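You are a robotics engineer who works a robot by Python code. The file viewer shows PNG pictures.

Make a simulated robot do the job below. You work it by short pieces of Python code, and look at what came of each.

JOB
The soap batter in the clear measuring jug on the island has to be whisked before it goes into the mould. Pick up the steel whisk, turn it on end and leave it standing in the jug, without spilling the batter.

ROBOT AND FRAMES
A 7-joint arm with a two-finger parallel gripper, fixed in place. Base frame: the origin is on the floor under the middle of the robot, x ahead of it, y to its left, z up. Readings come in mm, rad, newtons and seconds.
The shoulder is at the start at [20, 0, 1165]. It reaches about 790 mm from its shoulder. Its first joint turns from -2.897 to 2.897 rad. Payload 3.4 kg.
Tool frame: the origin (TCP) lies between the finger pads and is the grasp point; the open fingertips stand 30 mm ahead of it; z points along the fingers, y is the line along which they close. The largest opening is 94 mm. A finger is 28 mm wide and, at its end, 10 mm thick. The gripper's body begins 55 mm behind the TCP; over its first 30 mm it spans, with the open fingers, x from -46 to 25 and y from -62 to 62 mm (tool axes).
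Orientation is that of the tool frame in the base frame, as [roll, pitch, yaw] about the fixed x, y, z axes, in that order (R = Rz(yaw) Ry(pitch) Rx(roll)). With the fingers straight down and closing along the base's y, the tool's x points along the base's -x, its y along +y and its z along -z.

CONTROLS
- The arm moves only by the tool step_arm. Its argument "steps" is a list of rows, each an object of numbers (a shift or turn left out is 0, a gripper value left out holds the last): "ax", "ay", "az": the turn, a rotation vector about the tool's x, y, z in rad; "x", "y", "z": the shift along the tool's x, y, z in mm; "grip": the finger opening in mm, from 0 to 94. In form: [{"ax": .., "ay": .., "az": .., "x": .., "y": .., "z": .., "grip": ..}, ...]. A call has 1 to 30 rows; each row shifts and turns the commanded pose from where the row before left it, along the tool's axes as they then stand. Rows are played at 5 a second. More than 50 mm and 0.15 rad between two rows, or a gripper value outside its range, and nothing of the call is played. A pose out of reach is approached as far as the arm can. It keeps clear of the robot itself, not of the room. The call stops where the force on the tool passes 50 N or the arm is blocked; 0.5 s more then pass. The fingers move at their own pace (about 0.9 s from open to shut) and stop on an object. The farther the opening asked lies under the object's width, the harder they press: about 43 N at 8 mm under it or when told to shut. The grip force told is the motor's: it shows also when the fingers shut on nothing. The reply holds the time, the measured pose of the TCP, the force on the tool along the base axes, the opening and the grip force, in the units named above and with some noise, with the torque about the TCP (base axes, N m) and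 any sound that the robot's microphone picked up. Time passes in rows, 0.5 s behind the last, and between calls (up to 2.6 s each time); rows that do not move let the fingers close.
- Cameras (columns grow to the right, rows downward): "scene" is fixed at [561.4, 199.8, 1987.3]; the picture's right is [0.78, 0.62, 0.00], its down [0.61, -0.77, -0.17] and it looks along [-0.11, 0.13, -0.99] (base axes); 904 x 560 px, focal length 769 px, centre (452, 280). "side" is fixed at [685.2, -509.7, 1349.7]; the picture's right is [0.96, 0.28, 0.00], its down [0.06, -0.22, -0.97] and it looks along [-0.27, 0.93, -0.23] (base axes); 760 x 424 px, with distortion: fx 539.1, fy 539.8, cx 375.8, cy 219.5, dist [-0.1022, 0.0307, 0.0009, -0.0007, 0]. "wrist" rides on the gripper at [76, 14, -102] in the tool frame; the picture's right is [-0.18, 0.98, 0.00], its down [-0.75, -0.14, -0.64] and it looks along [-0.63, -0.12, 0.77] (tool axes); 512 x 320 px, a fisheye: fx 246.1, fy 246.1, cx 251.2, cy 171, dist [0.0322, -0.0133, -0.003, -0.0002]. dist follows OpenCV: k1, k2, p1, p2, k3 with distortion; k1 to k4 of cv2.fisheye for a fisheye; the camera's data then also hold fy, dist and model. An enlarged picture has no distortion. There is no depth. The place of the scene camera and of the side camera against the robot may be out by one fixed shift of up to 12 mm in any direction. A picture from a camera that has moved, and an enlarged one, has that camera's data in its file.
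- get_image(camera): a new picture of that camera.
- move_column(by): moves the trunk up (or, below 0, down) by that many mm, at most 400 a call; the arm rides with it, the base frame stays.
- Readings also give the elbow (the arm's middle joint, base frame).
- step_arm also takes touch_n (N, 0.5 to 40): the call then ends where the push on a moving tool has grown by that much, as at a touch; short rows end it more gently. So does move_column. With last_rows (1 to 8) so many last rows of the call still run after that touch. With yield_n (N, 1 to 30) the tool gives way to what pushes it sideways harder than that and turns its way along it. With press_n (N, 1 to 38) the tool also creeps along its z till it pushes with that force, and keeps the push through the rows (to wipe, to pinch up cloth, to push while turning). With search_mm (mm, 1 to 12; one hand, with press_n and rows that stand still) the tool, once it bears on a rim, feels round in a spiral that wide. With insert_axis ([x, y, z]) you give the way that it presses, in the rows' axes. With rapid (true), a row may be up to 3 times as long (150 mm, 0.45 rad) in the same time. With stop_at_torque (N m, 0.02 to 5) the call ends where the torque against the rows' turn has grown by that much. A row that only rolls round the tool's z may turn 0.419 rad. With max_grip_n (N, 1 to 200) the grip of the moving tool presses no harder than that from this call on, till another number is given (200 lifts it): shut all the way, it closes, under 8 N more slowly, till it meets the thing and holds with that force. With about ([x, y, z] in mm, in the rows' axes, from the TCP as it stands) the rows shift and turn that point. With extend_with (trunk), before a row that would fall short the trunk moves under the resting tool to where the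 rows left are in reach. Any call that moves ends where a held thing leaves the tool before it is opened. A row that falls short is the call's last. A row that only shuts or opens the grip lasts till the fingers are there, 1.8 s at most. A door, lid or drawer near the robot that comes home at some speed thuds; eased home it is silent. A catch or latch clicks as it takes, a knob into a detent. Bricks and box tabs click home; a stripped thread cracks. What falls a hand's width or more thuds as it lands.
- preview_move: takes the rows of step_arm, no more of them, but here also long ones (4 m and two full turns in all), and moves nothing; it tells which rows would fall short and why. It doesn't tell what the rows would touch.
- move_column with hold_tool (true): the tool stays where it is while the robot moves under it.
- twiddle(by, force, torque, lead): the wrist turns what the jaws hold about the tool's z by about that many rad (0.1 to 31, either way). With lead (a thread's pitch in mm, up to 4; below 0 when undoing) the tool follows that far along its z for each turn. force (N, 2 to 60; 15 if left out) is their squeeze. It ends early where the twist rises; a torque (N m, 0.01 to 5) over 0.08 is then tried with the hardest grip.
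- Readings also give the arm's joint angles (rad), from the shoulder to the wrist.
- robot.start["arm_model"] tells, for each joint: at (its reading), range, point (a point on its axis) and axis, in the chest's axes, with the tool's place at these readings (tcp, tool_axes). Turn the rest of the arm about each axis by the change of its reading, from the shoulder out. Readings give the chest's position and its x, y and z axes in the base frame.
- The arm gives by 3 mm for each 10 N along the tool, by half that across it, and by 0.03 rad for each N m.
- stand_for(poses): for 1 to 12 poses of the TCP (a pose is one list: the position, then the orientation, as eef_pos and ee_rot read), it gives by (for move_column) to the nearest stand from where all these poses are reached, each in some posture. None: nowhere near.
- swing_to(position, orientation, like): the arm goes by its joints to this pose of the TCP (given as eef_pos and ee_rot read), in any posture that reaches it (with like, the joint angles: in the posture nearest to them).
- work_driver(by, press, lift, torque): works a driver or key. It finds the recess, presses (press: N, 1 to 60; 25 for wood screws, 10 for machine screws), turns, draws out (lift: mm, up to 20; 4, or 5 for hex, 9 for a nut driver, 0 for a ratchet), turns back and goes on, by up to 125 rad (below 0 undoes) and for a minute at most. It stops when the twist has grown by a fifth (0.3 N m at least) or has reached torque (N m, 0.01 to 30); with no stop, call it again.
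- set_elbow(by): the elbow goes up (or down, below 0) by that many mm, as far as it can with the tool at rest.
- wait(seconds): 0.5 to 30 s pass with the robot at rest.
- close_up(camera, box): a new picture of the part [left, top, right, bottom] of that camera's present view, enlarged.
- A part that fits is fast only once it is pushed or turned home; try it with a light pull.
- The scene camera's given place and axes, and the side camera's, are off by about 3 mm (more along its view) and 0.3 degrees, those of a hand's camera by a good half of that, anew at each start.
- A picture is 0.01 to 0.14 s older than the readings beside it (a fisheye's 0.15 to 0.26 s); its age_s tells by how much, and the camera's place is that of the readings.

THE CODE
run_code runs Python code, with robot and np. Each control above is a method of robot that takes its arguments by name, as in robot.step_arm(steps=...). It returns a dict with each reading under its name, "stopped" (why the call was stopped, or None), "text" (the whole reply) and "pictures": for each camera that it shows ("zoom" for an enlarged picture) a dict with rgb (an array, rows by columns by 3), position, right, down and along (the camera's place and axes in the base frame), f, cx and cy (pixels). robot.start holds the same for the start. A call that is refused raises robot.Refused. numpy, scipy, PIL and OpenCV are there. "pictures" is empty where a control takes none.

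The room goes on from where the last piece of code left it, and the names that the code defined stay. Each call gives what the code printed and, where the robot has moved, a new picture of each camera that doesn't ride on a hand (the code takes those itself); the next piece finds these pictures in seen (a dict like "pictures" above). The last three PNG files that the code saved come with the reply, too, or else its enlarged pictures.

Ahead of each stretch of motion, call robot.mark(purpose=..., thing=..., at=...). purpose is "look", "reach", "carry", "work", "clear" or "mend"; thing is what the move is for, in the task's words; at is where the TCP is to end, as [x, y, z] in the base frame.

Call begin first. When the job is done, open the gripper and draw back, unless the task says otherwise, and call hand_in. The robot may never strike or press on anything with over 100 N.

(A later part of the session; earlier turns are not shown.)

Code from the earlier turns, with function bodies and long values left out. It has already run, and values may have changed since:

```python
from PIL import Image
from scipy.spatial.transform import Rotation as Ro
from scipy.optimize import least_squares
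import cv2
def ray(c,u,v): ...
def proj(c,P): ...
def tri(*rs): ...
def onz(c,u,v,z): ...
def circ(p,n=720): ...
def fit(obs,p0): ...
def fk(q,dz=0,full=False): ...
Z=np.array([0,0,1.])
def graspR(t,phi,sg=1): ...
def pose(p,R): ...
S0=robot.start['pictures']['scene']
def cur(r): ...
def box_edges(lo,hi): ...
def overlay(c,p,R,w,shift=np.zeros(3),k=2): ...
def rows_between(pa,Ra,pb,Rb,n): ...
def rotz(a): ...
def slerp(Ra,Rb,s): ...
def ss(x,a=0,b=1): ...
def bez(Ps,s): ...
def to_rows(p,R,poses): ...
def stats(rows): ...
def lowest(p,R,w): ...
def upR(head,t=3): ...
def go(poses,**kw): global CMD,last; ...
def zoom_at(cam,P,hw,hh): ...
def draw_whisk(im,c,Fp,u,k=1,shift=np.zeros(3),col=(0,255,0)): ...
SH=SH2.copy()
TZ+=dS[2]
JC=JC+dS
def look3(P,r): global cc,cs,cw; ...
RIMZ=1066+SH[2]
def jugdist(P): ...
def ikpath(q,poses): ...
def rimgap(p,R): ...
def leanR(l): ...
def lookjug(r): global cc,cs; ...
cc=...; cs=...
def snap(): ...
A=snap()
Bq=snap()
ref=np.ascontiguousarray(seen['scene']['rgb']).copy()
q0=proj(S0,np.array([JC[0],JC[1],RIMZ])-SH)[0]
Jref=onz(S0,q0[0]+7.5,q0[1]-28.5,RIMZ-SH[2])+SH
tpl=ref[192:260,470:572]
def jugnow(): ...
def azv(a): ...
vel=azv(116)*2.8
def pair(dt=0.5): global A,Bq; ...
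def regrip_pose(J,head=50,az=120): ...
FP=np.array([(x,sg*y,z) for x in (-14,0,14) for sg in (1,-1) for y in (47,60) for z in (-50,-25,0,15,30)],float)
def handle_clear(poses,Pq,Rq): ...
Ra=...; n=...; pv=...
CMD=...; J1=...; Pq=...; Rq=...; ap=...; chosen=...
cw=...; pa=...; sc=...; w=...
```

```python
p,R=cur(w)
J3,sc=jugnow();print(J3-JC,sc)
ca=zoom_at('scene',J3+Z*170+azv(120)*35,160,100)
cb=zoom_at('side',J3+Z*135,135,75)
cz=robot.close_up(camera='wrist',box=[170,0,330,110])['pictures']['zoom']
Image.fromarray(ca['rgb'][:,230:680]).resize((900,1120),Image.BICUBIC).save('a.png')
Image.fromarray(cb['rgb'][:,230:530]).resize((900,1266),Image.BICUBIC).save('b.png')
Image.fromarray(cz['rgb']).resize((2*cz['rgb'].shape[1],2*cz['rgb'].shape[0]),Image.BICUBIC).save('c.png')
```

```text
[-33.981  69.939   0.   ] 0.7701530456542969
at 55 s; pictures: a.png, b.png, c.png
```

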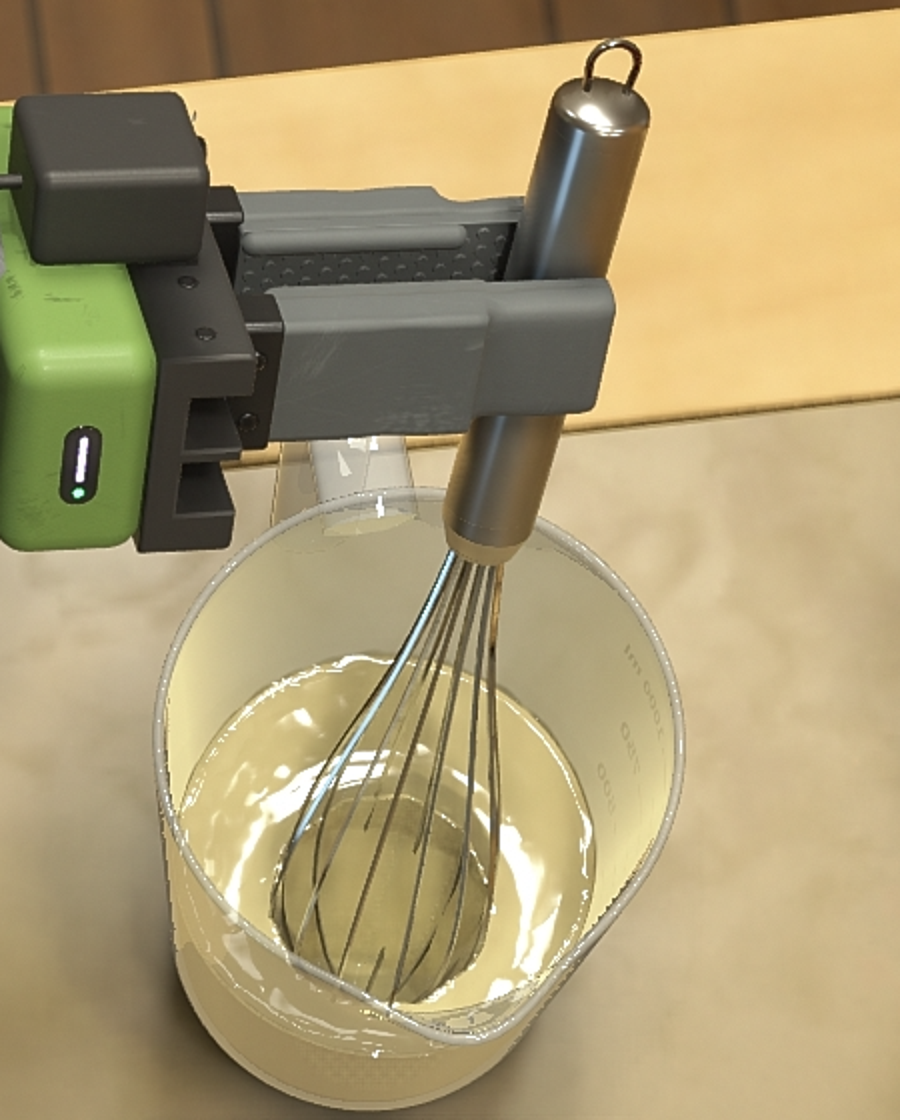

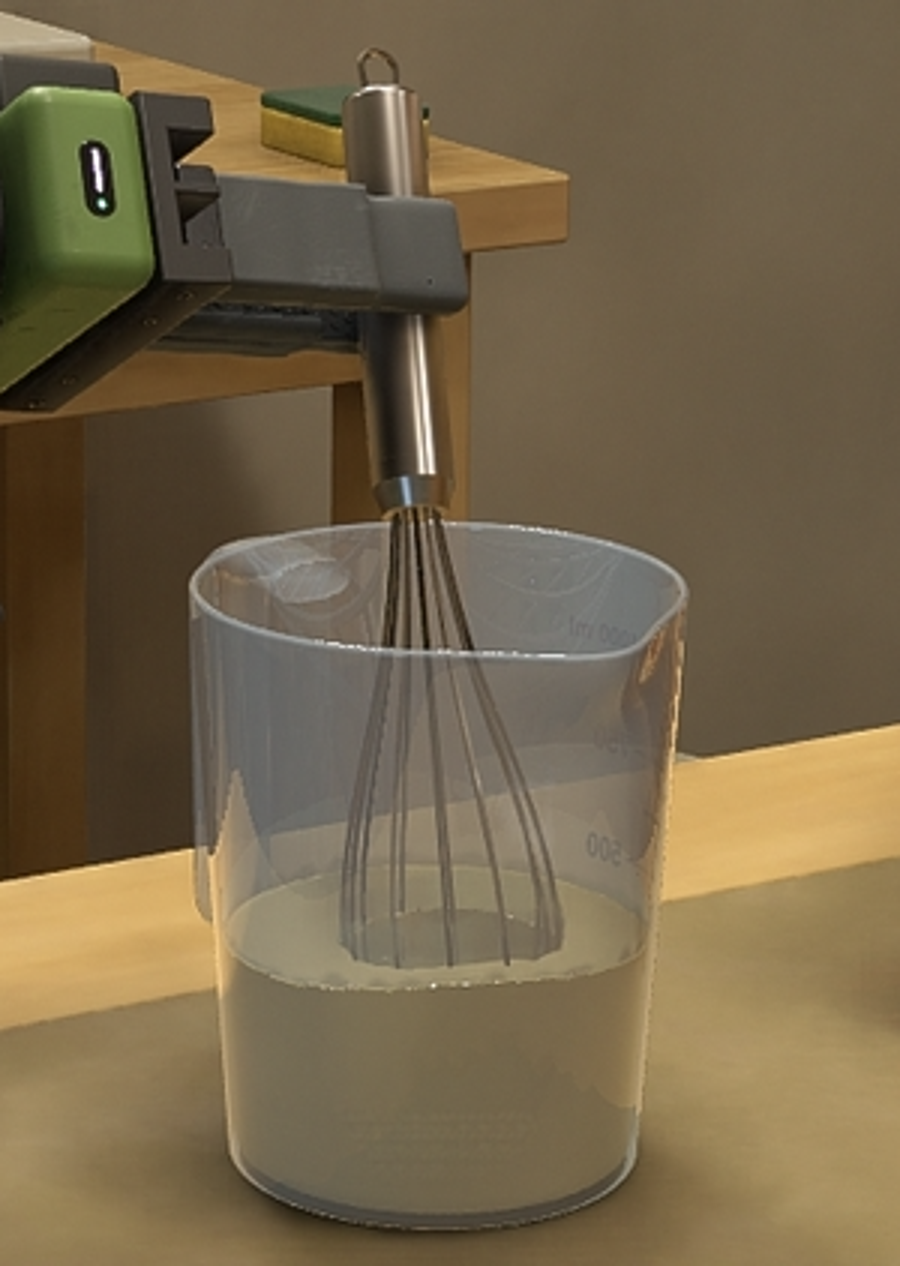

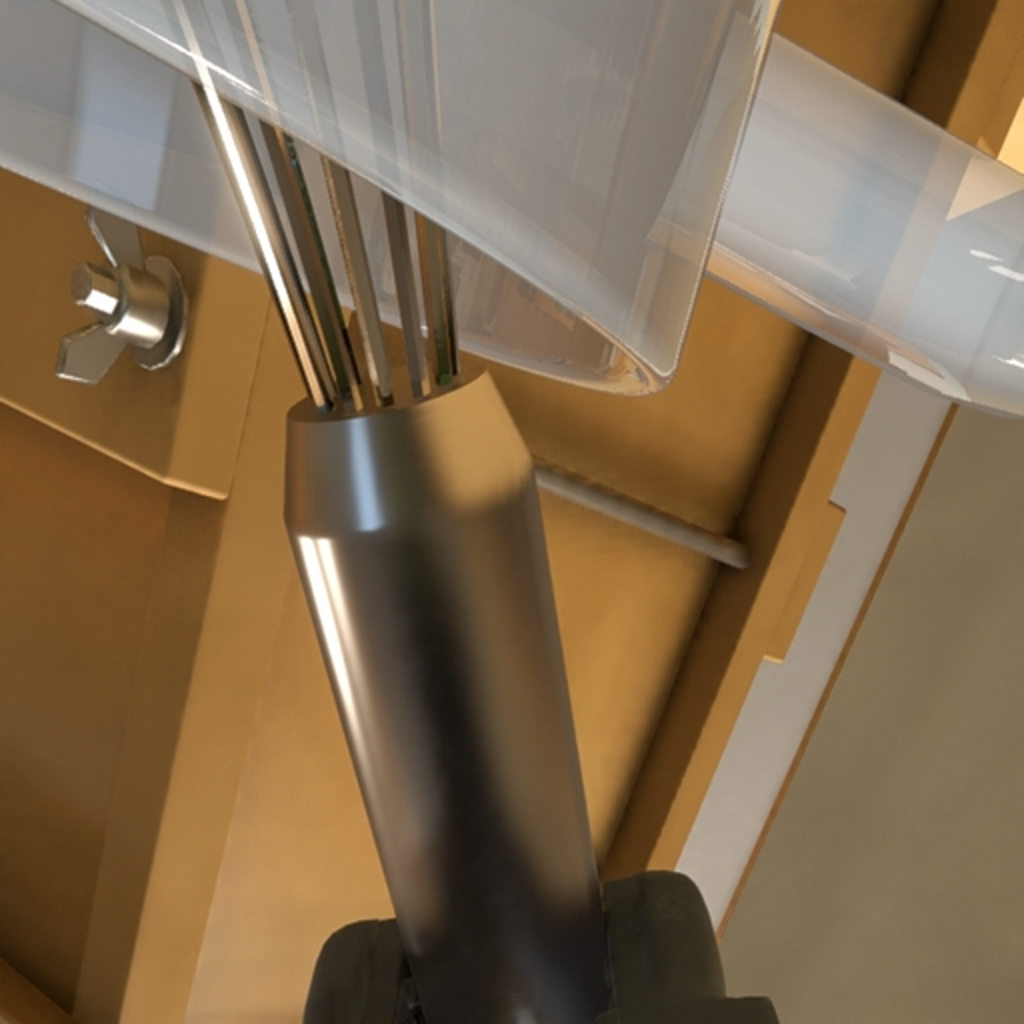

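```python
fa=lambda u,v:(230+u/2,v/2);fb=lambda u,v:(230+u/3,v/3)
ra=[fa(*x) for x in [(159,720),(175,640),(225,560),(300,508),(380,491),(560,537),(630,600),(670,675),(680,750),(668,820),(165,790)]]
rb=[fb(*x) for x in [(194,585),(230,617),(320,643),(430,654),(684,590),(640,552),(540,530),(330,528),(250,545)]]
rim,e=fit([(ca,ra),(cb,rb)],[J3[0]-SH[0],J3[1]-SH[1],1066,58.7]);print(rim,e)
ba=[fa(*x) for x in [(190,1005),(230,1058),(300,1098),(370,1110),(440,1100),(490,1077)]]
bb=[fb(*x) for x in [(229,1165),(280,1207),(360,1227),(440,1232),(520,1225),(590,1205),(636,1162)]]
bot,e=fit([(ca,ba),(cb,bb)],[J3[0]-SH[0],J3[1]-SH[1],922,50]);print(bot,e)
top=tri(ray(ca,*fa(604,100)),ray(cb,*fb(381,92)));fr=tri(ray(ca,*fa(482,545)),ray(cb,*fb(416,513)));print(top,fr)
uu=top[0]-fr[0];print(np.linalg.norm(uu));uu/=np.linalg.norm(uu);print(uu,R.T@uu,R.T@(fr[0]+SH-p))
tp=fr[0]-uu*163;print('tip rel jug',tp-np.array([rim[0],rim[1],921]),'front',fr[0]-np.array([rim[0],rim[1],921]))
w=robot.wait(seconds=2);print(w['text'])
```

```text
[ 438.705  502.349 1066.136   58.305] [1.5 0.1 1.8 2.  0.7 2.6 1.1 0.6 0.8 1.2 1.3 1.3 0.1 0.3 0.7 0.6 0.2 0.1
 0.6 0.4]
[438.397 503.836 921.419  51.687] [0.9 0.1 0.5 0.4 0.9 2.3 0.7 1.3 0.6 0.  0.5 1.1 2.8]
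(array([ 398.739,  599.173, 1168.692]), [1.0, 1.0]) (array([ 422.765,  544.343, 1072.268]), [1.0, 1.0])
113.49571500546358
[-0.212  0.483  0.85 ] [-0.998 -0.015  0.06 ] [63.542 -3.388 16.052]
tip rel jug [ 18.567 -36.751  12.785] front [-15.94   41.994 151.268]
time: 57.1
eef_pos: [399.2, 564.1, 1121.3]
ee_rot: [-1.871, 1.023, -1.042]
force: [-0.1, -0.5, 0.0]
mean force: [0.11, 0.11, 0.22]
wrist_torque: [0.01, 0.01, 0.05]
gripper_width: 19.6
grip_force: 43.0
joint angles: [-1.599, 1.23, -1.018, 1.463, 0.073, -0.525, 0.476]
elbow: [39.7, 309.8, 1255.5]
trunk travel left (down, up): [-285.0, 101.0]
chest position: [0.8, 3.3, 1164.6]
chest axes: [[1.0, 0.0, -0.0008], [0.0, 1.0, -0.0026], [0.0008, 0.0026, 1.0]]
at 57 s; pictures: scene, side
```

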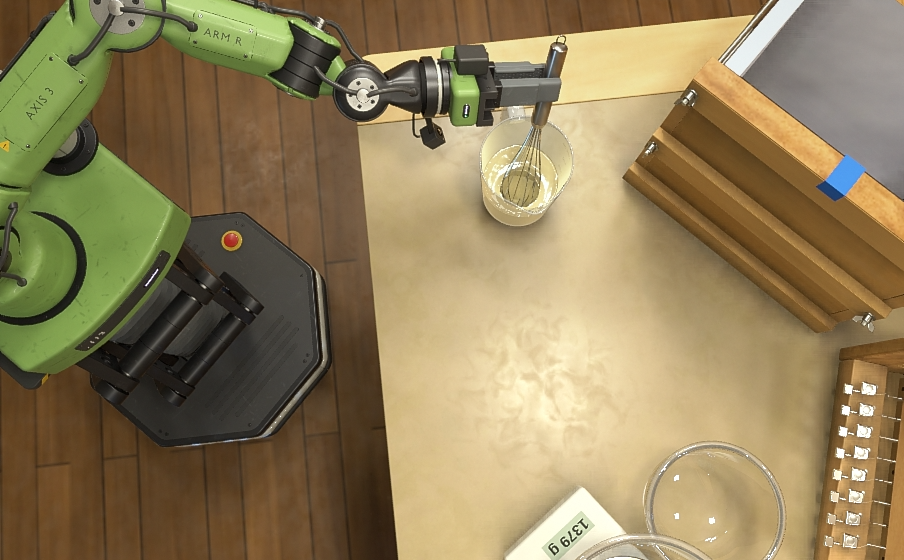

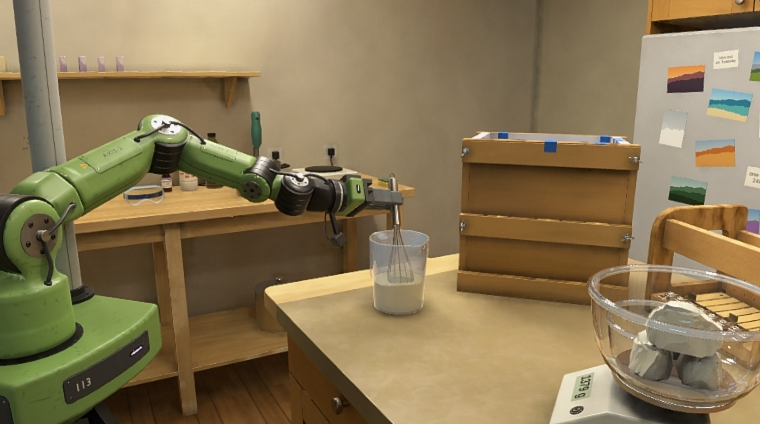

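```python
p,R=cur(w)
J0=JC.copy()
Jn=np.array([rim[0],rim[1],921])+SH;Jn[2]=TZ
uw=R@np.array([-0.998,0,0.06]);uw/=np.linalg.norm(uw)
tipw=top[0]+SH-uw*275.5
print('tip rel',tipw-Jn,np.degrees(np.arctan2(*(tipw-Jn)[1::-1])),'lean',np.degrees(np.arccos(uw[2])),np.degrees(np.arctan2(uw[1],uw[0])))
Tt=CMD[1].T@(tipw-CMD[0]);Ut3=CMD[1].T@uw;Rb=CMD[1].copy()
AZ=116
def wpose(tip,l,az=AZ):
    u=Z*np.cos(np.radians(l))+azv(az)*np.sin(np.radians(l));u0=Rb@Ut3;ax=np.cross(u0,u)
    Ri=Ro.from_rotvec(ax/np.linalg.norm(ax)*np.arccos(np.clip(u0@u,-1,1))).as_matrix()@Rb
    return tip-Ri@Tt,Ri
Jt=J0-azv(AZ)*8
tipE=Jt-azv(AZ)*43+Z*11
Pe,Re=wpose(tipE,29)
n=18;bk=[]
for i in range(1,n+1):
    s=ss(i/n);Ri=slerp(Rb,Re,s);bk.append((tipw*(1-s)+tipE*s-Ri@Tt,Ri))
pv=robot.preview_move(steps=to_rows(*CMD,bk))['text'];print(pv)
def snap():
    a=robot.close_up(camera='scene',box=[415,85,615,305])['pictures']['zoom']
    b=robot.close_up(camera='side',box=[330,175,480,345])['pictures']['zoom']
    return a,b
if pv.startswith('every'):
    robot.mark(purpose='mend',thing='clear measuring jug',at=[float(x) for x in Pe])
    r=go(bk);w=pair(1.0)
    cz=robot.close_up(camera='wrist',box=[170,0,330,110])['pictures']['zoom'];Image.fromarray(cz['rgb']).save('c.png')
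```

```text
tip rel [ 20.759 -38.409  15.475] -61.610525194208 lean 32.55309055343222 114.18181300150842
every row is in reach
(18, np.float64(8.4), np.float64(0.005))
time: 60.9
eef_pos: [438.5, 471.2, 1125.0]
ee_rot: [-1.827, 1.09, -0.996]
force: [-1.2, 1.7, 0.6]
wrist_torque: [0.29, 0.05, 0.08]
gripper_width: 19.9
grip_force: 42.7
joint angles: [-1.508, 1.166, -1.07, 1.766, -0.072, -0.904, 0.417]
elbow: [70.7, 298.4, 1276.5]
joints allow a turn about the tool's z of: [5.585, -4.538]
trunk travel left (down, up): [-285.0, 101.0]
chest position: [0.6, 2.3, 1163.6]
chest axes: [[1.0, 0.0, -0.0009], [0.0, 1.0, -0.0025], [0.0009, 0.0025, 1.0]]
err [-0.348  1.165  0.606] [-0.003 -0.005  0.008]
62.5 [-0.69, 1.58, 0.22] [0.17, 0.07, 0.06] 20.1 43.0
at 63 s; pictures: scene, side, a.png, b.png, c.png
```

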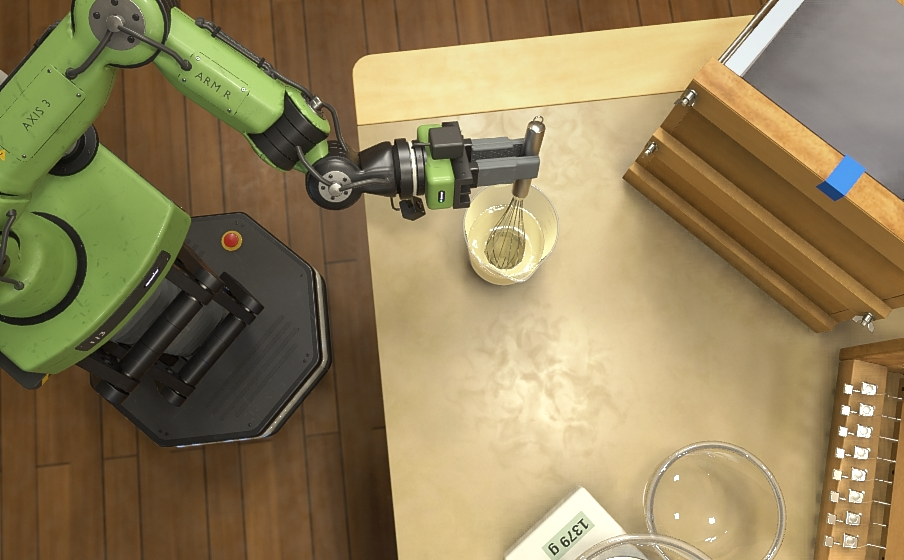

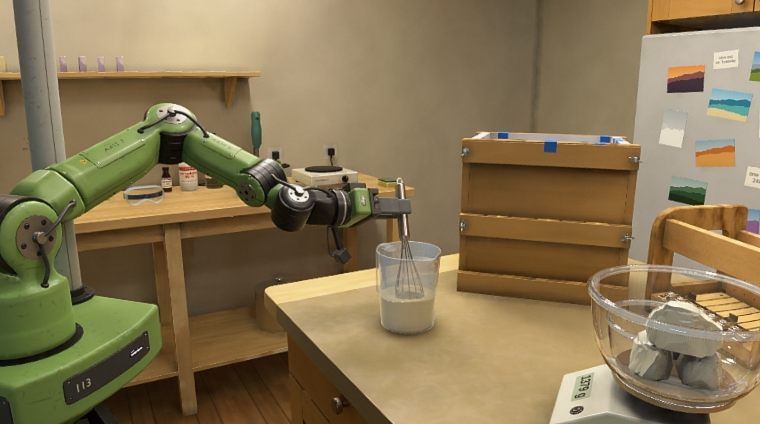

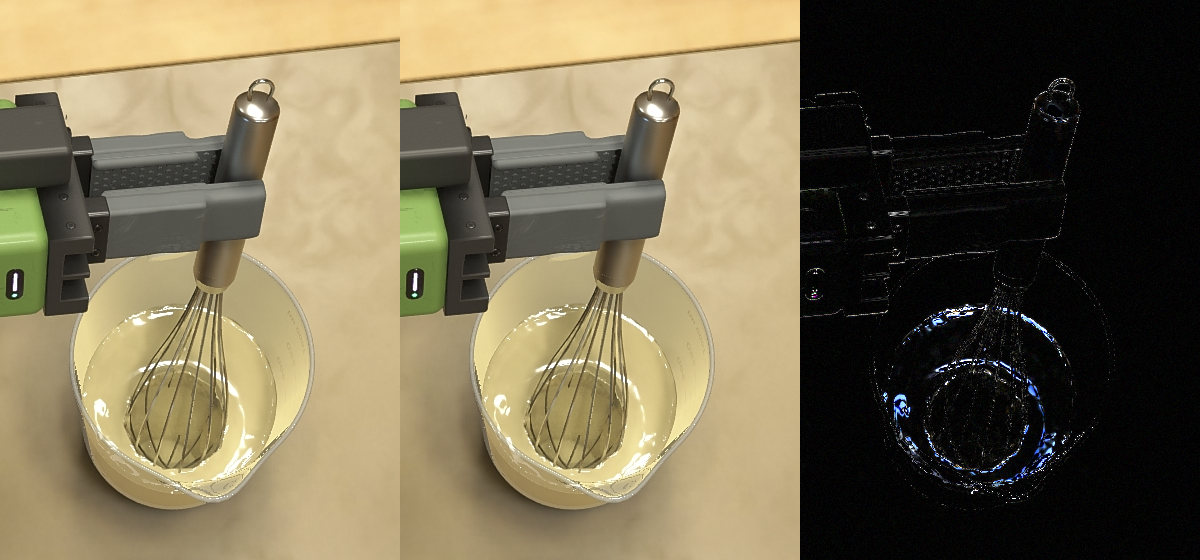

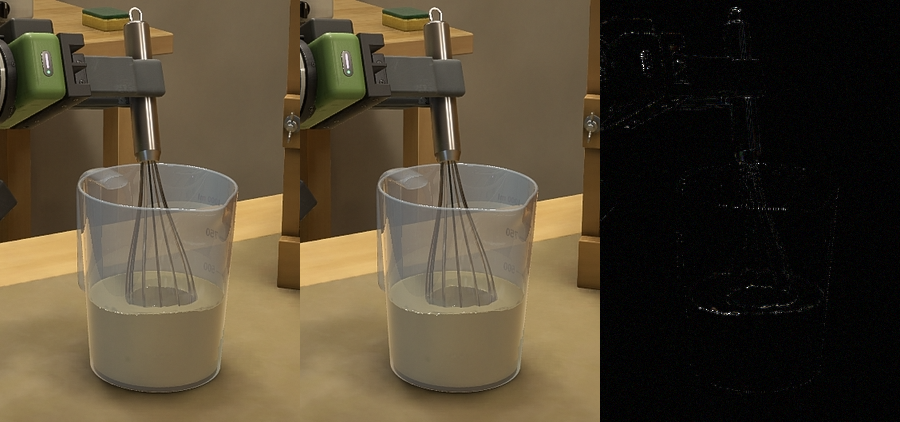

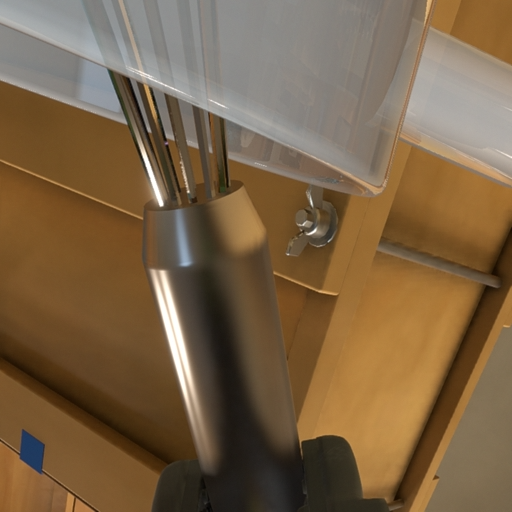

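```python
w=robot.wait(seconds=5);print(w['mean force'],w['wrist_torque'])
w=pair(0.5)
```

```text
[-0.62, 1.16, -0.69] [0.22, 0.1, 0.08]
68.4 [-0.28, 1.34, -0.56] [0.25, 0.07, 0.05] 19.5 42.9
at 68 s; pictures: scene, side, a.png, b.png
```

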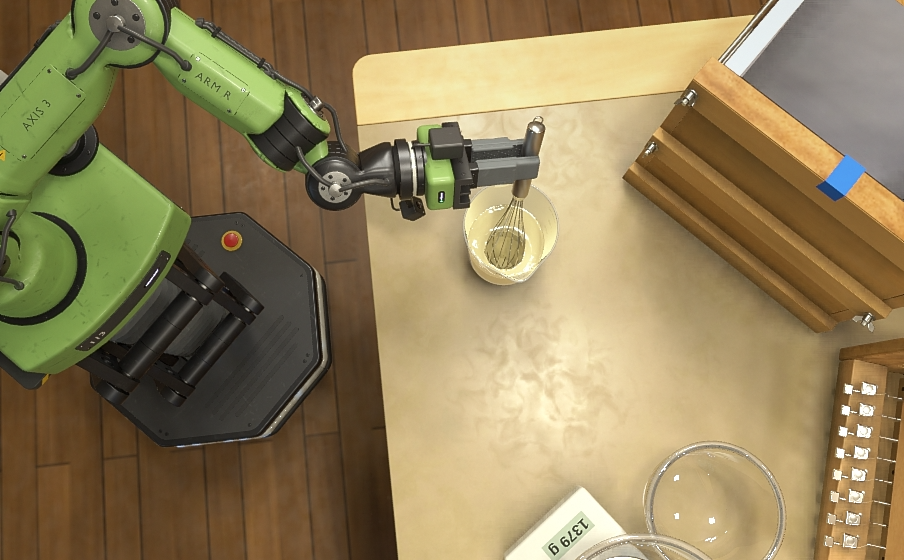

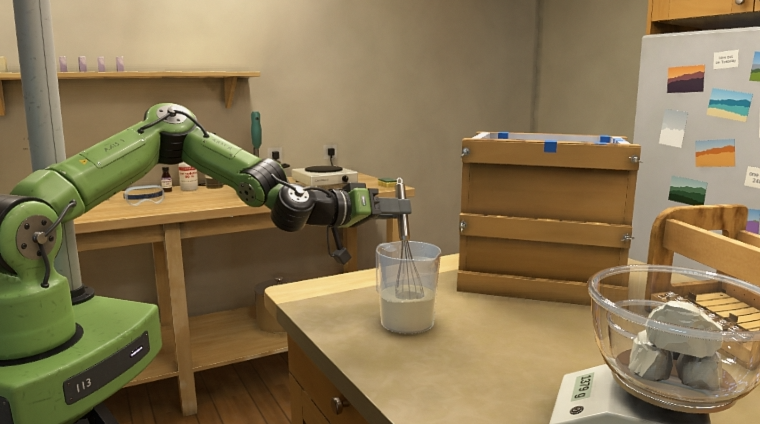

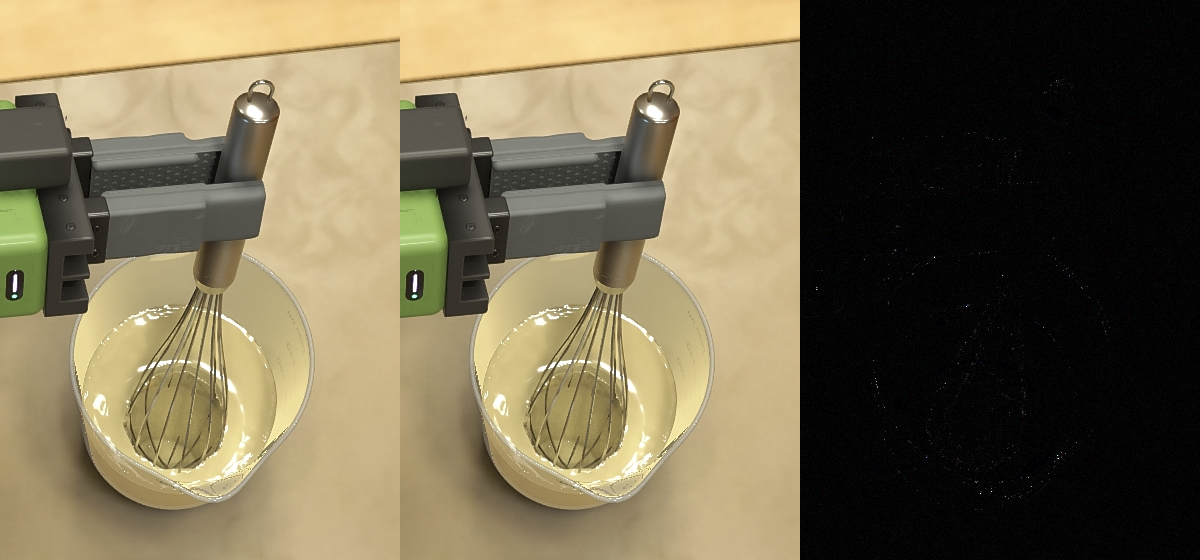

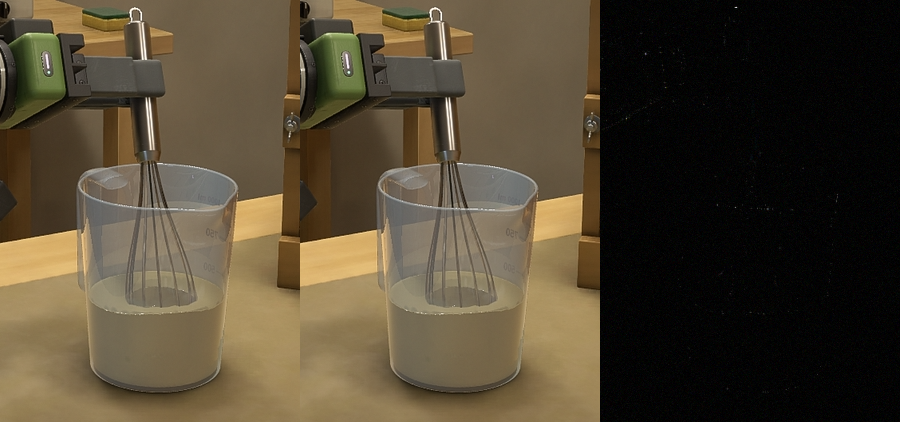

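```python
td=[]
for i in range(1,15):
    s=min(i/7,1);td.append(wpose(tipE+azv(AZ)*0.8*s-Z*0.7*i,29+1.0*s,AZ+1*s))
robot.mark(purpose='mend',thing='steel whisk',at=[float(x) for x in wpose(tipE-Z*6,31.5,117)[0]])
r=go(td,touch_n=3)
def state(dt=2.0):
    global w,cz,p,R
    w=robot.wait(seconds=dt);p,R=cur(w);tip=p+R@Tt;u=R@Ut3
    Fm=np.array(w['mean force']);tq=np.array(w['wrist_torque'])+np.cross((p-tip-u*12)/1000,Fm)
    print('t',w['time'],'tip',tip-Jt,'lean',round(np.degrees(np.arccos(u[2])),2),'az',round(np.degrees(np.arctan2(u[1],u[0])),1),'F rad/tan/z',np.round([Fm@azv(117),Fm@azv(207),Fm[2]],2),'tq about tip',np.round([tq@azv(117),tq@azv(207),tq[2]],2))
    cz=robot.close_up(camera='wrist',box=[205,0,305,85])['pictures']['zoom']
    Image.fromarray(cz['rgb']).resize((1024,1024),Image.BICUBIC).save('c.png');print('mm/px(2x)',118/cz['f']/2)
state();_=pair(0.5)
```

```text
(14, np.float64(1.2), np.float64(0.003))
time: 71.0
eef_pos: [435.4, 473.7, 1117.7]
ee_rot: [-1.82, 1.072, -0.987]
force: [-0.7, 0.9, 0.0]
wrist_torque: [0.09, 0.09, 0.0]
gripper_width: 20.2
grip_force: 42.6
joint angles: [-1.51, 1.182, -1.052, 1.763, -0.038, -0.908, 0.422]
elbow: [67.8, 303.9, 1271.1]
joints allow a turn about the tool's z of: [5.76, -4.538]
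trunk travel left (down, up): [-285.0, 101.0]
chest position: [0.5, 2.3, 1163.6]
chest axes: [[1.0, 0.0, -0.0008], [0.0, 1.0, -0.0025], [0.0008, 0.0025, 1.0]]
stopped in row 11: the force on the tool changed by as much as was asked; the commanded pose now lies on the row's line, as far along as the tool got
err [0.126 0.811 5.142] [-0.002 -0.003  0.009]
t 73.2 tip [ 17.995 -35.512   5.351] lean 29.55 az 117.1 F rad/tan/z [ 0.78  0.25 -0.23] tq about tip [-0.03  0.11 -0.  ]
mm/px(2x) 0.05614235417261394
73.7 [-0.64, 0.2, -0.28] [0.01, 0.08, -0.01] 19.4 43.3
at 74 s; pictures: scene, side, c.png, a.png, b.png
```

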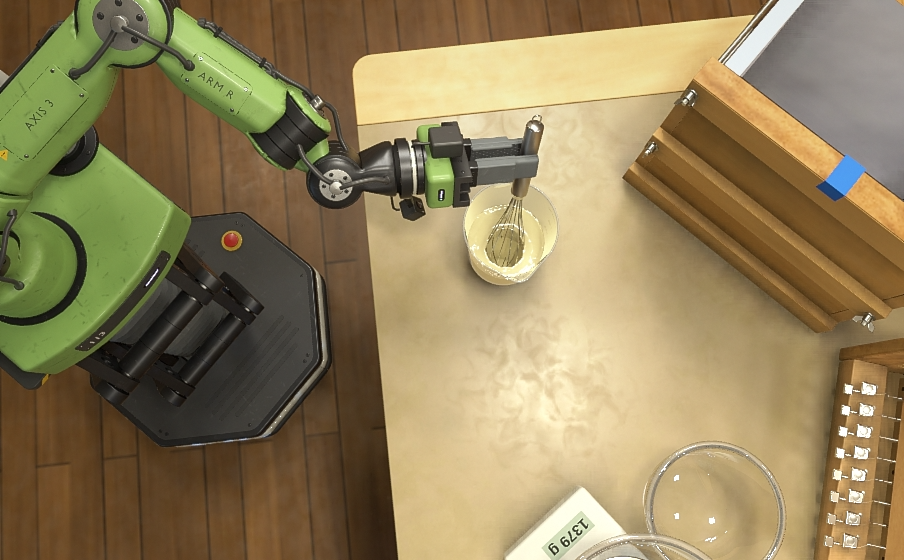

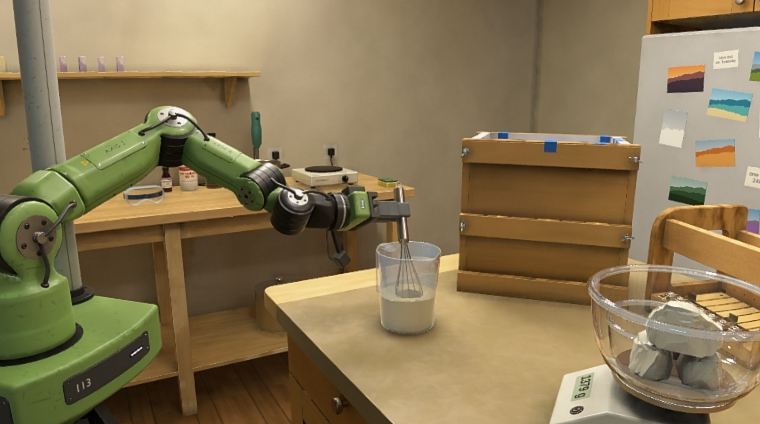

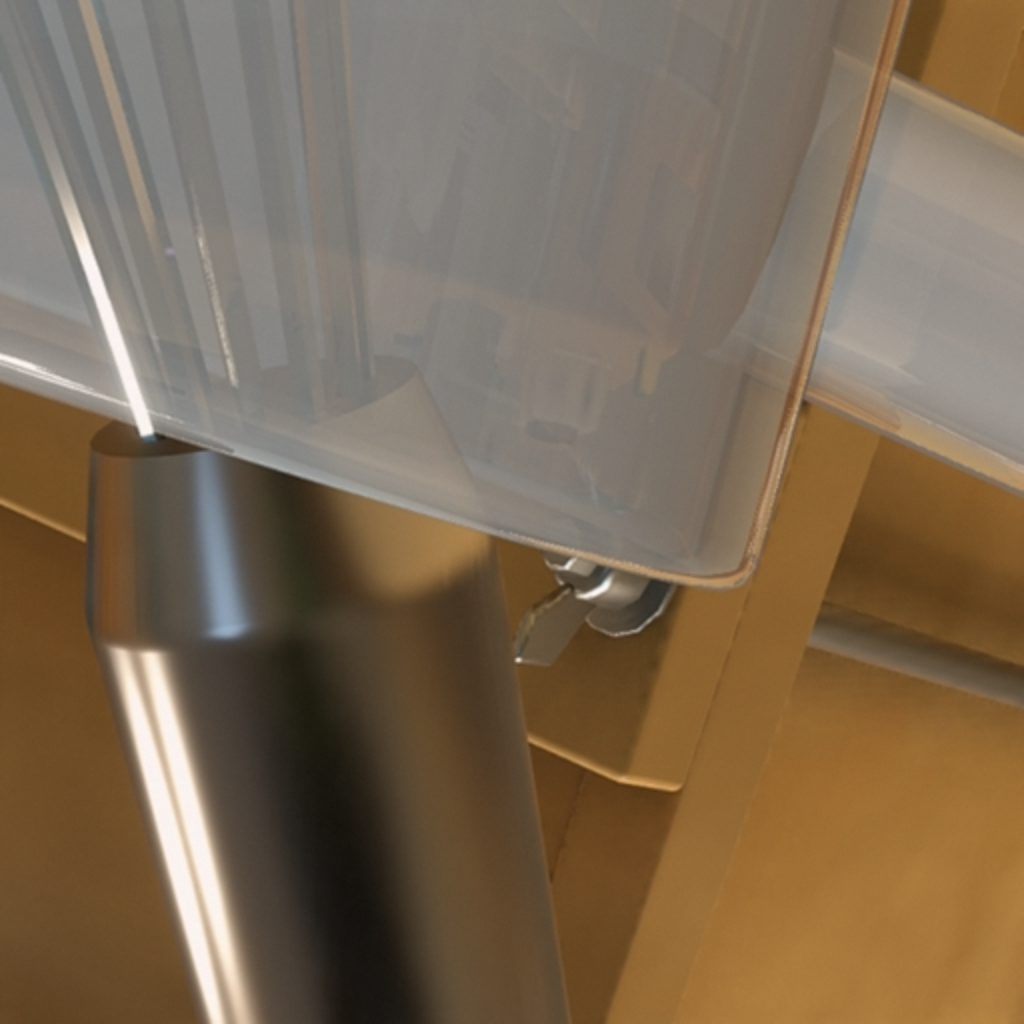

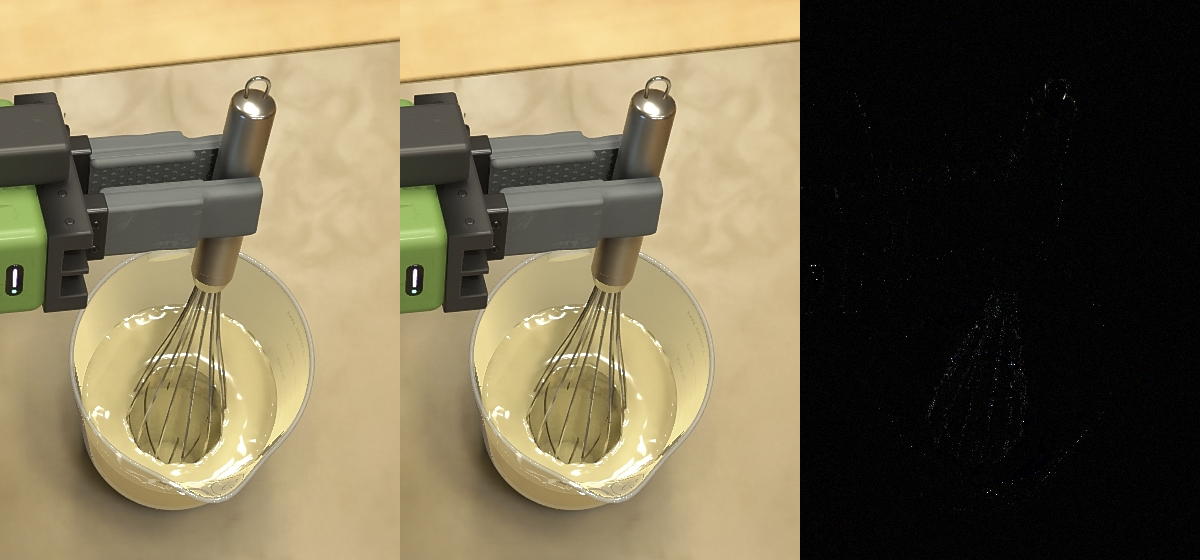

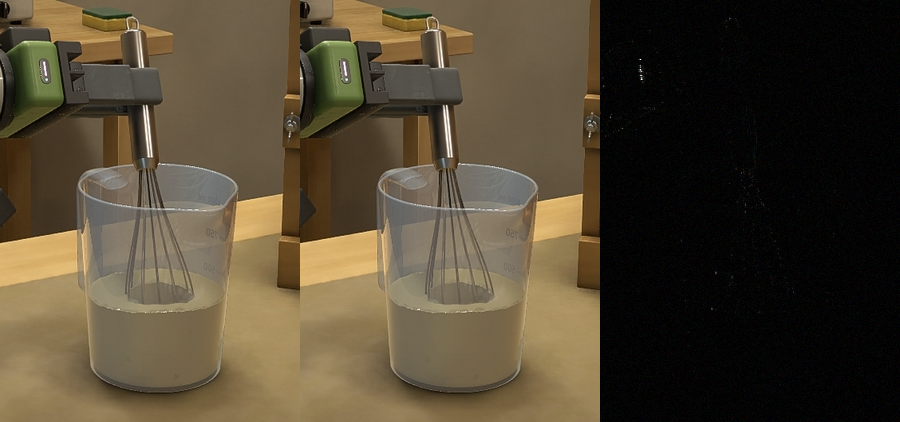

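```python
fa=lambda u,v:(250+u-400,v)
ra=[fa(*x) for x in [(471.5,355),(476,390),(713,360),(705,316),(680,280),(650,261),(706,402)]]
def fitxy(obs,p0):
    def rr(q):
        out=[]
        for c,pts in obs:
            Q=proj(c,circ([q[0],q[1],1066,58.6],3000))
            for pt in pts: out.append(np.min(np.linalg.norm(Q-np.array(pt),axis=1)))
        return out
    s=least_squares(rr,p0,diff_step=1e-4);return s.x,np.round(s.fun,1)
xy,e=fitxy([(Bq[0],ra)],[476,422]);Jc=np.array([xy[0],xy[1],921])+SH;print(Jc-J0,e)
JC=Jc
tip=p+R@Tt;u=R@Ut3;print('tip rel',tip-Jc,np.hypot(*(tip-Jc)[:2]),np.degrees(np.arctan2(*(tip-Jc)[1::-1])))
sh_=tip+u*171-Jc;print('shoulder',sh_,np.hypot(*sh_[:2]),np.degrees(np.arctan2(sh_[1],sh_[0])))
im=cv2.resize(np.ascontiguousarray(cz['rgb']),None,fx=2,fy=2,interpolation=cv2.INTER_CUBIC)
for rad,dz in ((60,0),(57.4,1.3)):
    Q=circ([Jc[0],Jc[1],RIMZ+dz,rad],360);cv2.polylines(im,[np.round(proj(cz,Q[40:220])*2).astype(np.int32)],False,(0,255,0),1)
q=proj(cz,Q[114])[0]*2;cv2.circle(im,(int(q[0]),int(q[1])),5,(255,0,0),-1)
e1=np.cross(u,Z);e1/=np.linalg.norm(e1);e2=np.cross(u,e1);t=np.linspace(0,2*np.pi,60)
for l,rad in ((163,9),(171,11)):
    Q=tip+u*l+rad*(np.outer(np.cos(t),e1)+np.outer(np.sin(t),e2));cv2.polylines(im,[np.round(proj(cz,Q)*2).astype(np.int32)],True,(0,0,255),1)
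Image.fromarray(im).save('a.png')
```

```text
[ 2.376 -6.32   0.   ] [0.1 0.8 0.8 1.3 0.9 1.9 1.1]
tip rel [ 19.126 -36.382   5.351] 41.102653506657845 -62.269610422093145
shoulder [-19.254  38.715 154.107] 43.23855778772528 116.441917860439
at 74 s; pictures: a.png
```

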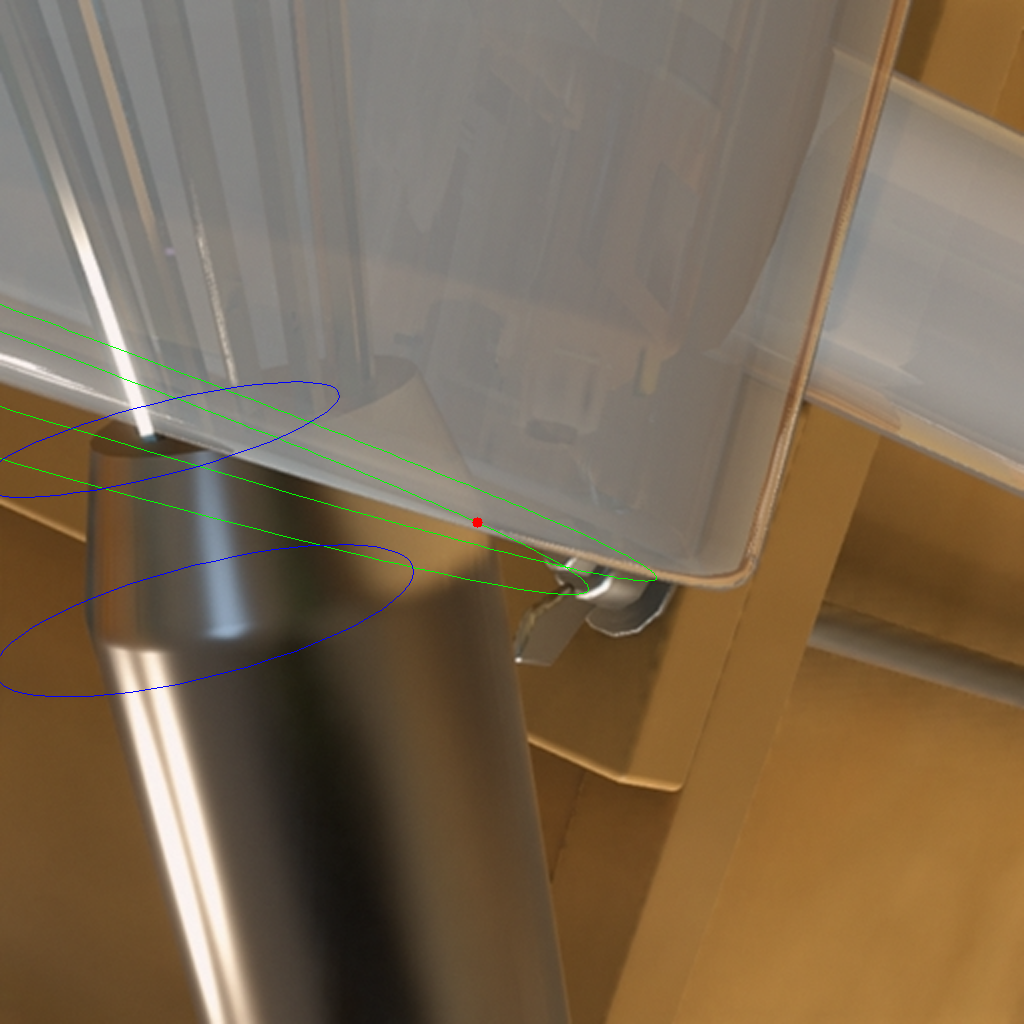

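```python
def lean_more(deg,n,shift=np.zeros(3)):
    c=CMD[0]+CMD[1]@(Tt+Ut3*12);out=[]
    for i in range(1,n+1):
        Q=Ro.from_rotvec(azv(207)*np.radians(deg)*i/n).as_matrix()
        out.append((c+Q@(CMD[0]-c)+shift*i/n,Q@CMD[1]))
    return out
ln=lean_more(1.3,7,-Z*0.25)
print(np.degrees(np.arccos((ln[-1][1]@Ut3)[2])),np.degrees(np.arccos((CMD[1]@Ut3)[2])))
robot.mark(purpose='mend',thing='steel whisk',at=[float(x) for x in ln[-1][0]])
before=Bq
r=go(ln)
def cmp(a,b):
    for k,f,sl in ((0,'a.png',slice(250,650)),(1,'b.png',slice(230,530))):
        Image.fromarray(np.hstack([a[k]['rgb'][:,sl],b[k]['rgb'][:,sl],np.clip(np.abs(a[k]['rgb'].astype(int)-b[k]['rgb'])*4,0,255).astype(np.uint8)[:,sl]])).save(f)
state(3);Bq=snap();cmp(before,Bq)
```

```text
30.790606543705998 29.490606543885736
(7, np.float64(0.7), np.float64(0.003))
time: 75.2
eef_pos: [431.7, 477.5, 1115.0]
ee_rot: [-1.826, 1.046, -0.988]
force: [-1.1, 1.1, 0.8]
wrist_torque: [0.02, 0.11, -0.02]
gripper_width: 19.4
grip_force: 42.9
joint angles: [-1.518, 1.189, -1.052, 1.754, -0.033, -0.892, 0.41]
elbow: [64.9, 301.5, 1268.0]
joints allow a turn about the tool's z of: [5.76, -4.538]
trunk travel left (down, up): [-285.0, 101.0]
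chest position: [0.4, 2.3, 1163.6]
chest axes: [[1.0, 0.0, -0.0007], [0.0, 1.0, -0.0025], [0.0007, 0.0025, 1.0]]
err [-1.788  0.048 -0.082] [-0.004 -0.001 -0.004]
t 78.2 tip [ 17.002 -36.097   5.64 ] lean 30.99 az 117.2 F rad/tan/z [1.43 0.47 0.41] tq about tip [-0.    0.08  0.  ]
mm/px(2x) 0.05614235417261394
at 78 s; pictures: scene, side, c.png, a.png, b.png
```

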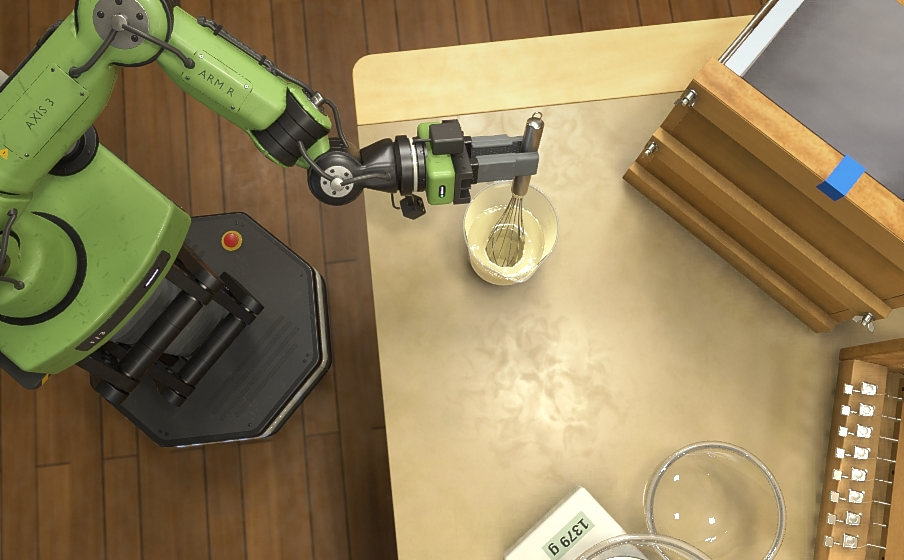

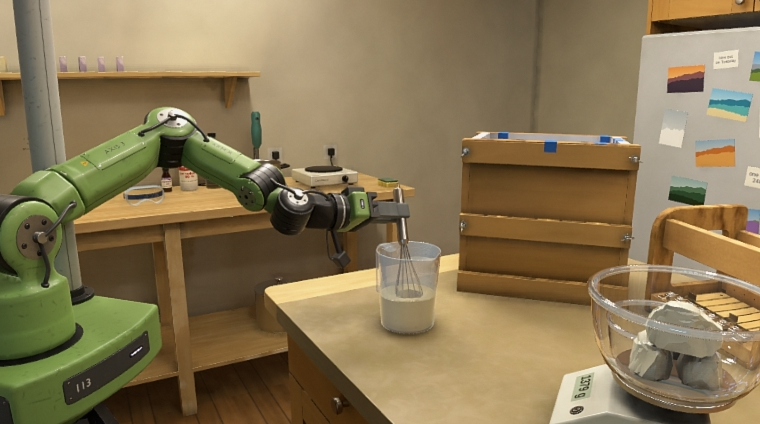

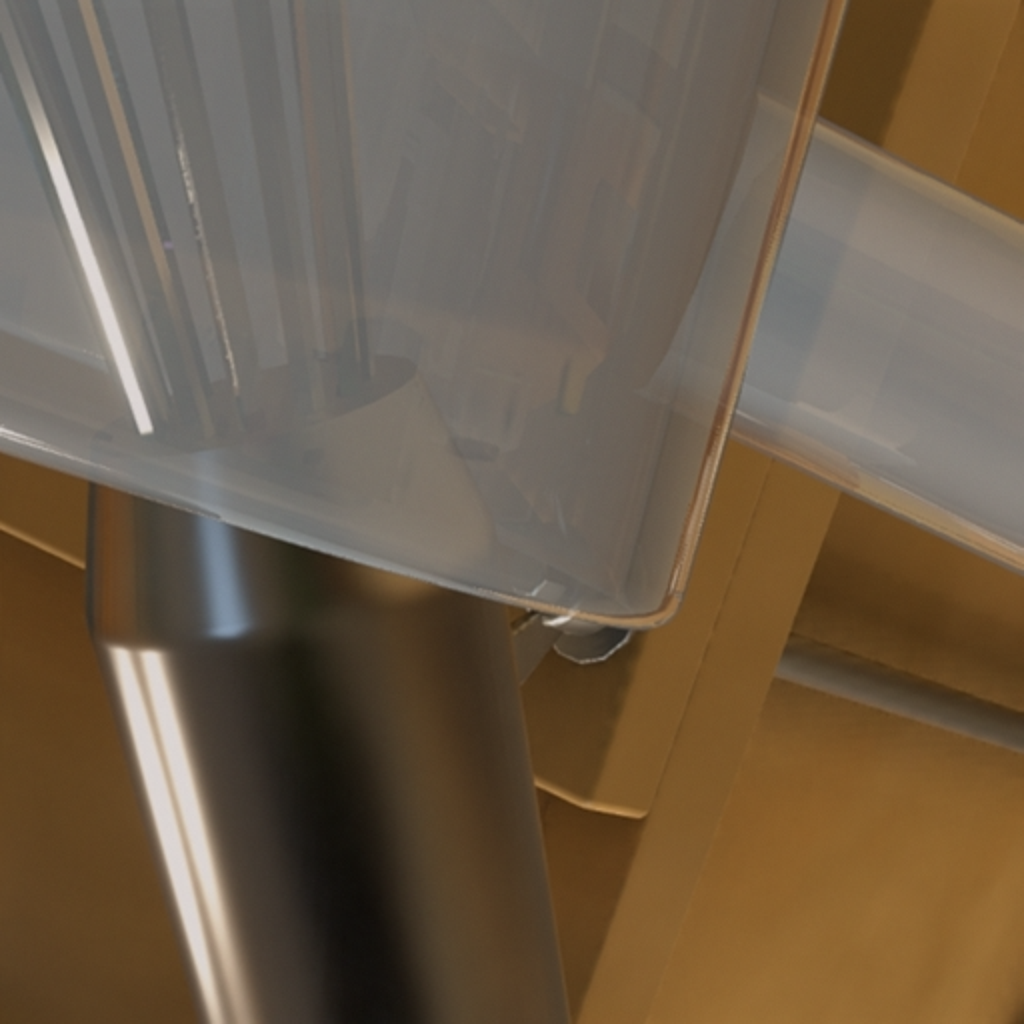

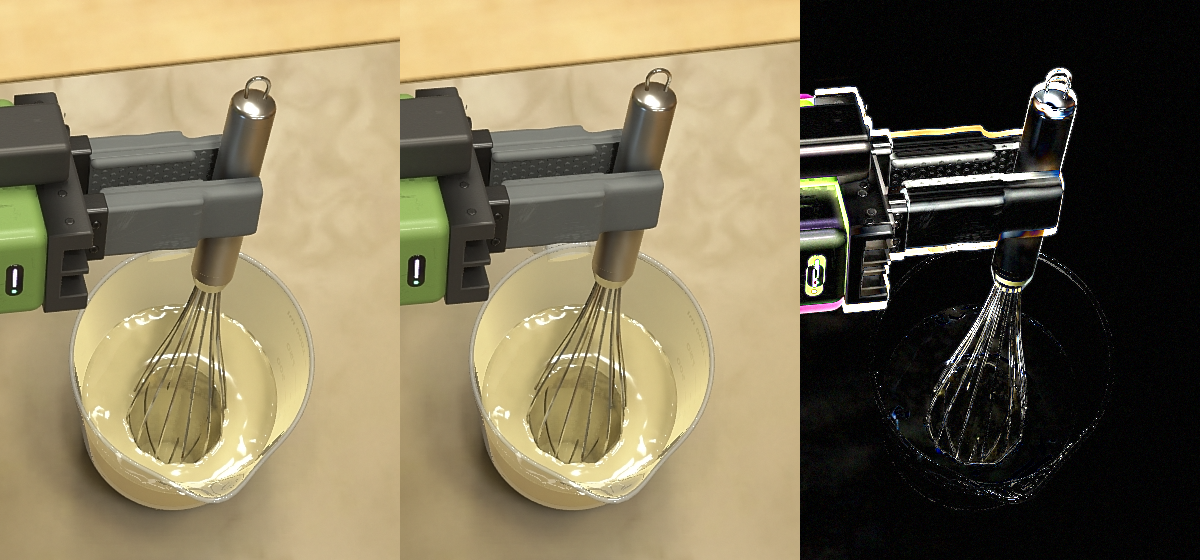

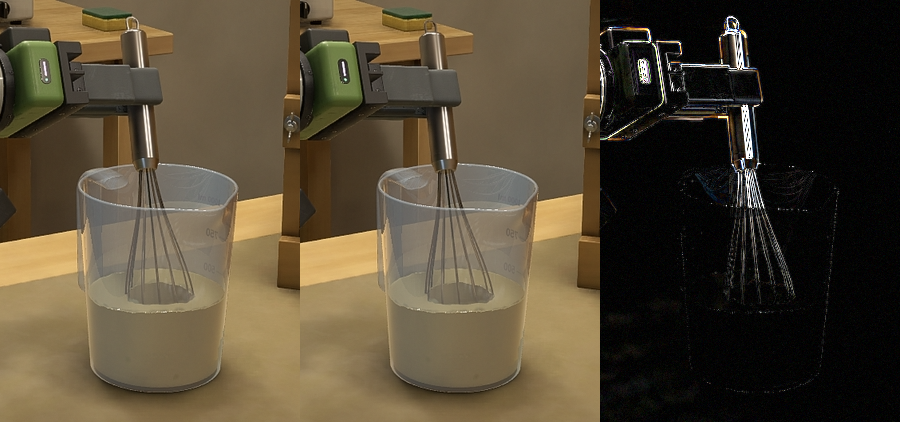

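```python
ln=lean_more(0.4,3)
robot.mark(purpose='mend',thing='steel whisk',at=[float(x) for x in ln[-1][0]])
before=Bq;r=go(ln);state(2);print(w['wrist_torque']);Bq=snap();cmp(before,Bq)
```

```text
(3, np.float64(0.5), np.float64(0.002))
time: 78.9
eef_pos: [432.0, 478.0, 1114.2]
ee_rot: [-1.821, 1.037, -0.985]
force: [-0.5, -0.9, 1.2]
wrist_torque: [0.18, 0.04, 0.04]
gripper_width: 20.1
grip_force: 42.7
joint angles: [-1.522, 1.192, -1.049, 1.752, -0.021, -0.887, 0.412]
elbow: [62.2, 305.4, 1269.6]
joints allow a turn about the tool's z of: [5.76, -4.538]
trunk travel left (down, up): [-285.0, 101.0]
chest position: [0.3, 1.9, 1163.6]
chest axes: [[1.0, 0.0, -0.0006], [0.0, 1.0, -0.0022], [0.0006, 0.0022, 1.0]]
err [-0.905 -0.597 -0.135] [-0.001 -0.002 -0.006]
t 81.0 tip [ 18.066 -36.817   5.803] lean 31.49 az 117.4 F rad/tan/z [0.05 0.6  1.72] tq about tip [-0.12 -0.35  0.03]
mm/px(2x) 0.05614235417261394
[0.17, 0.04, -0.03]
at 81 s; pictures: scene, side, c.png, a.png, b.png
```

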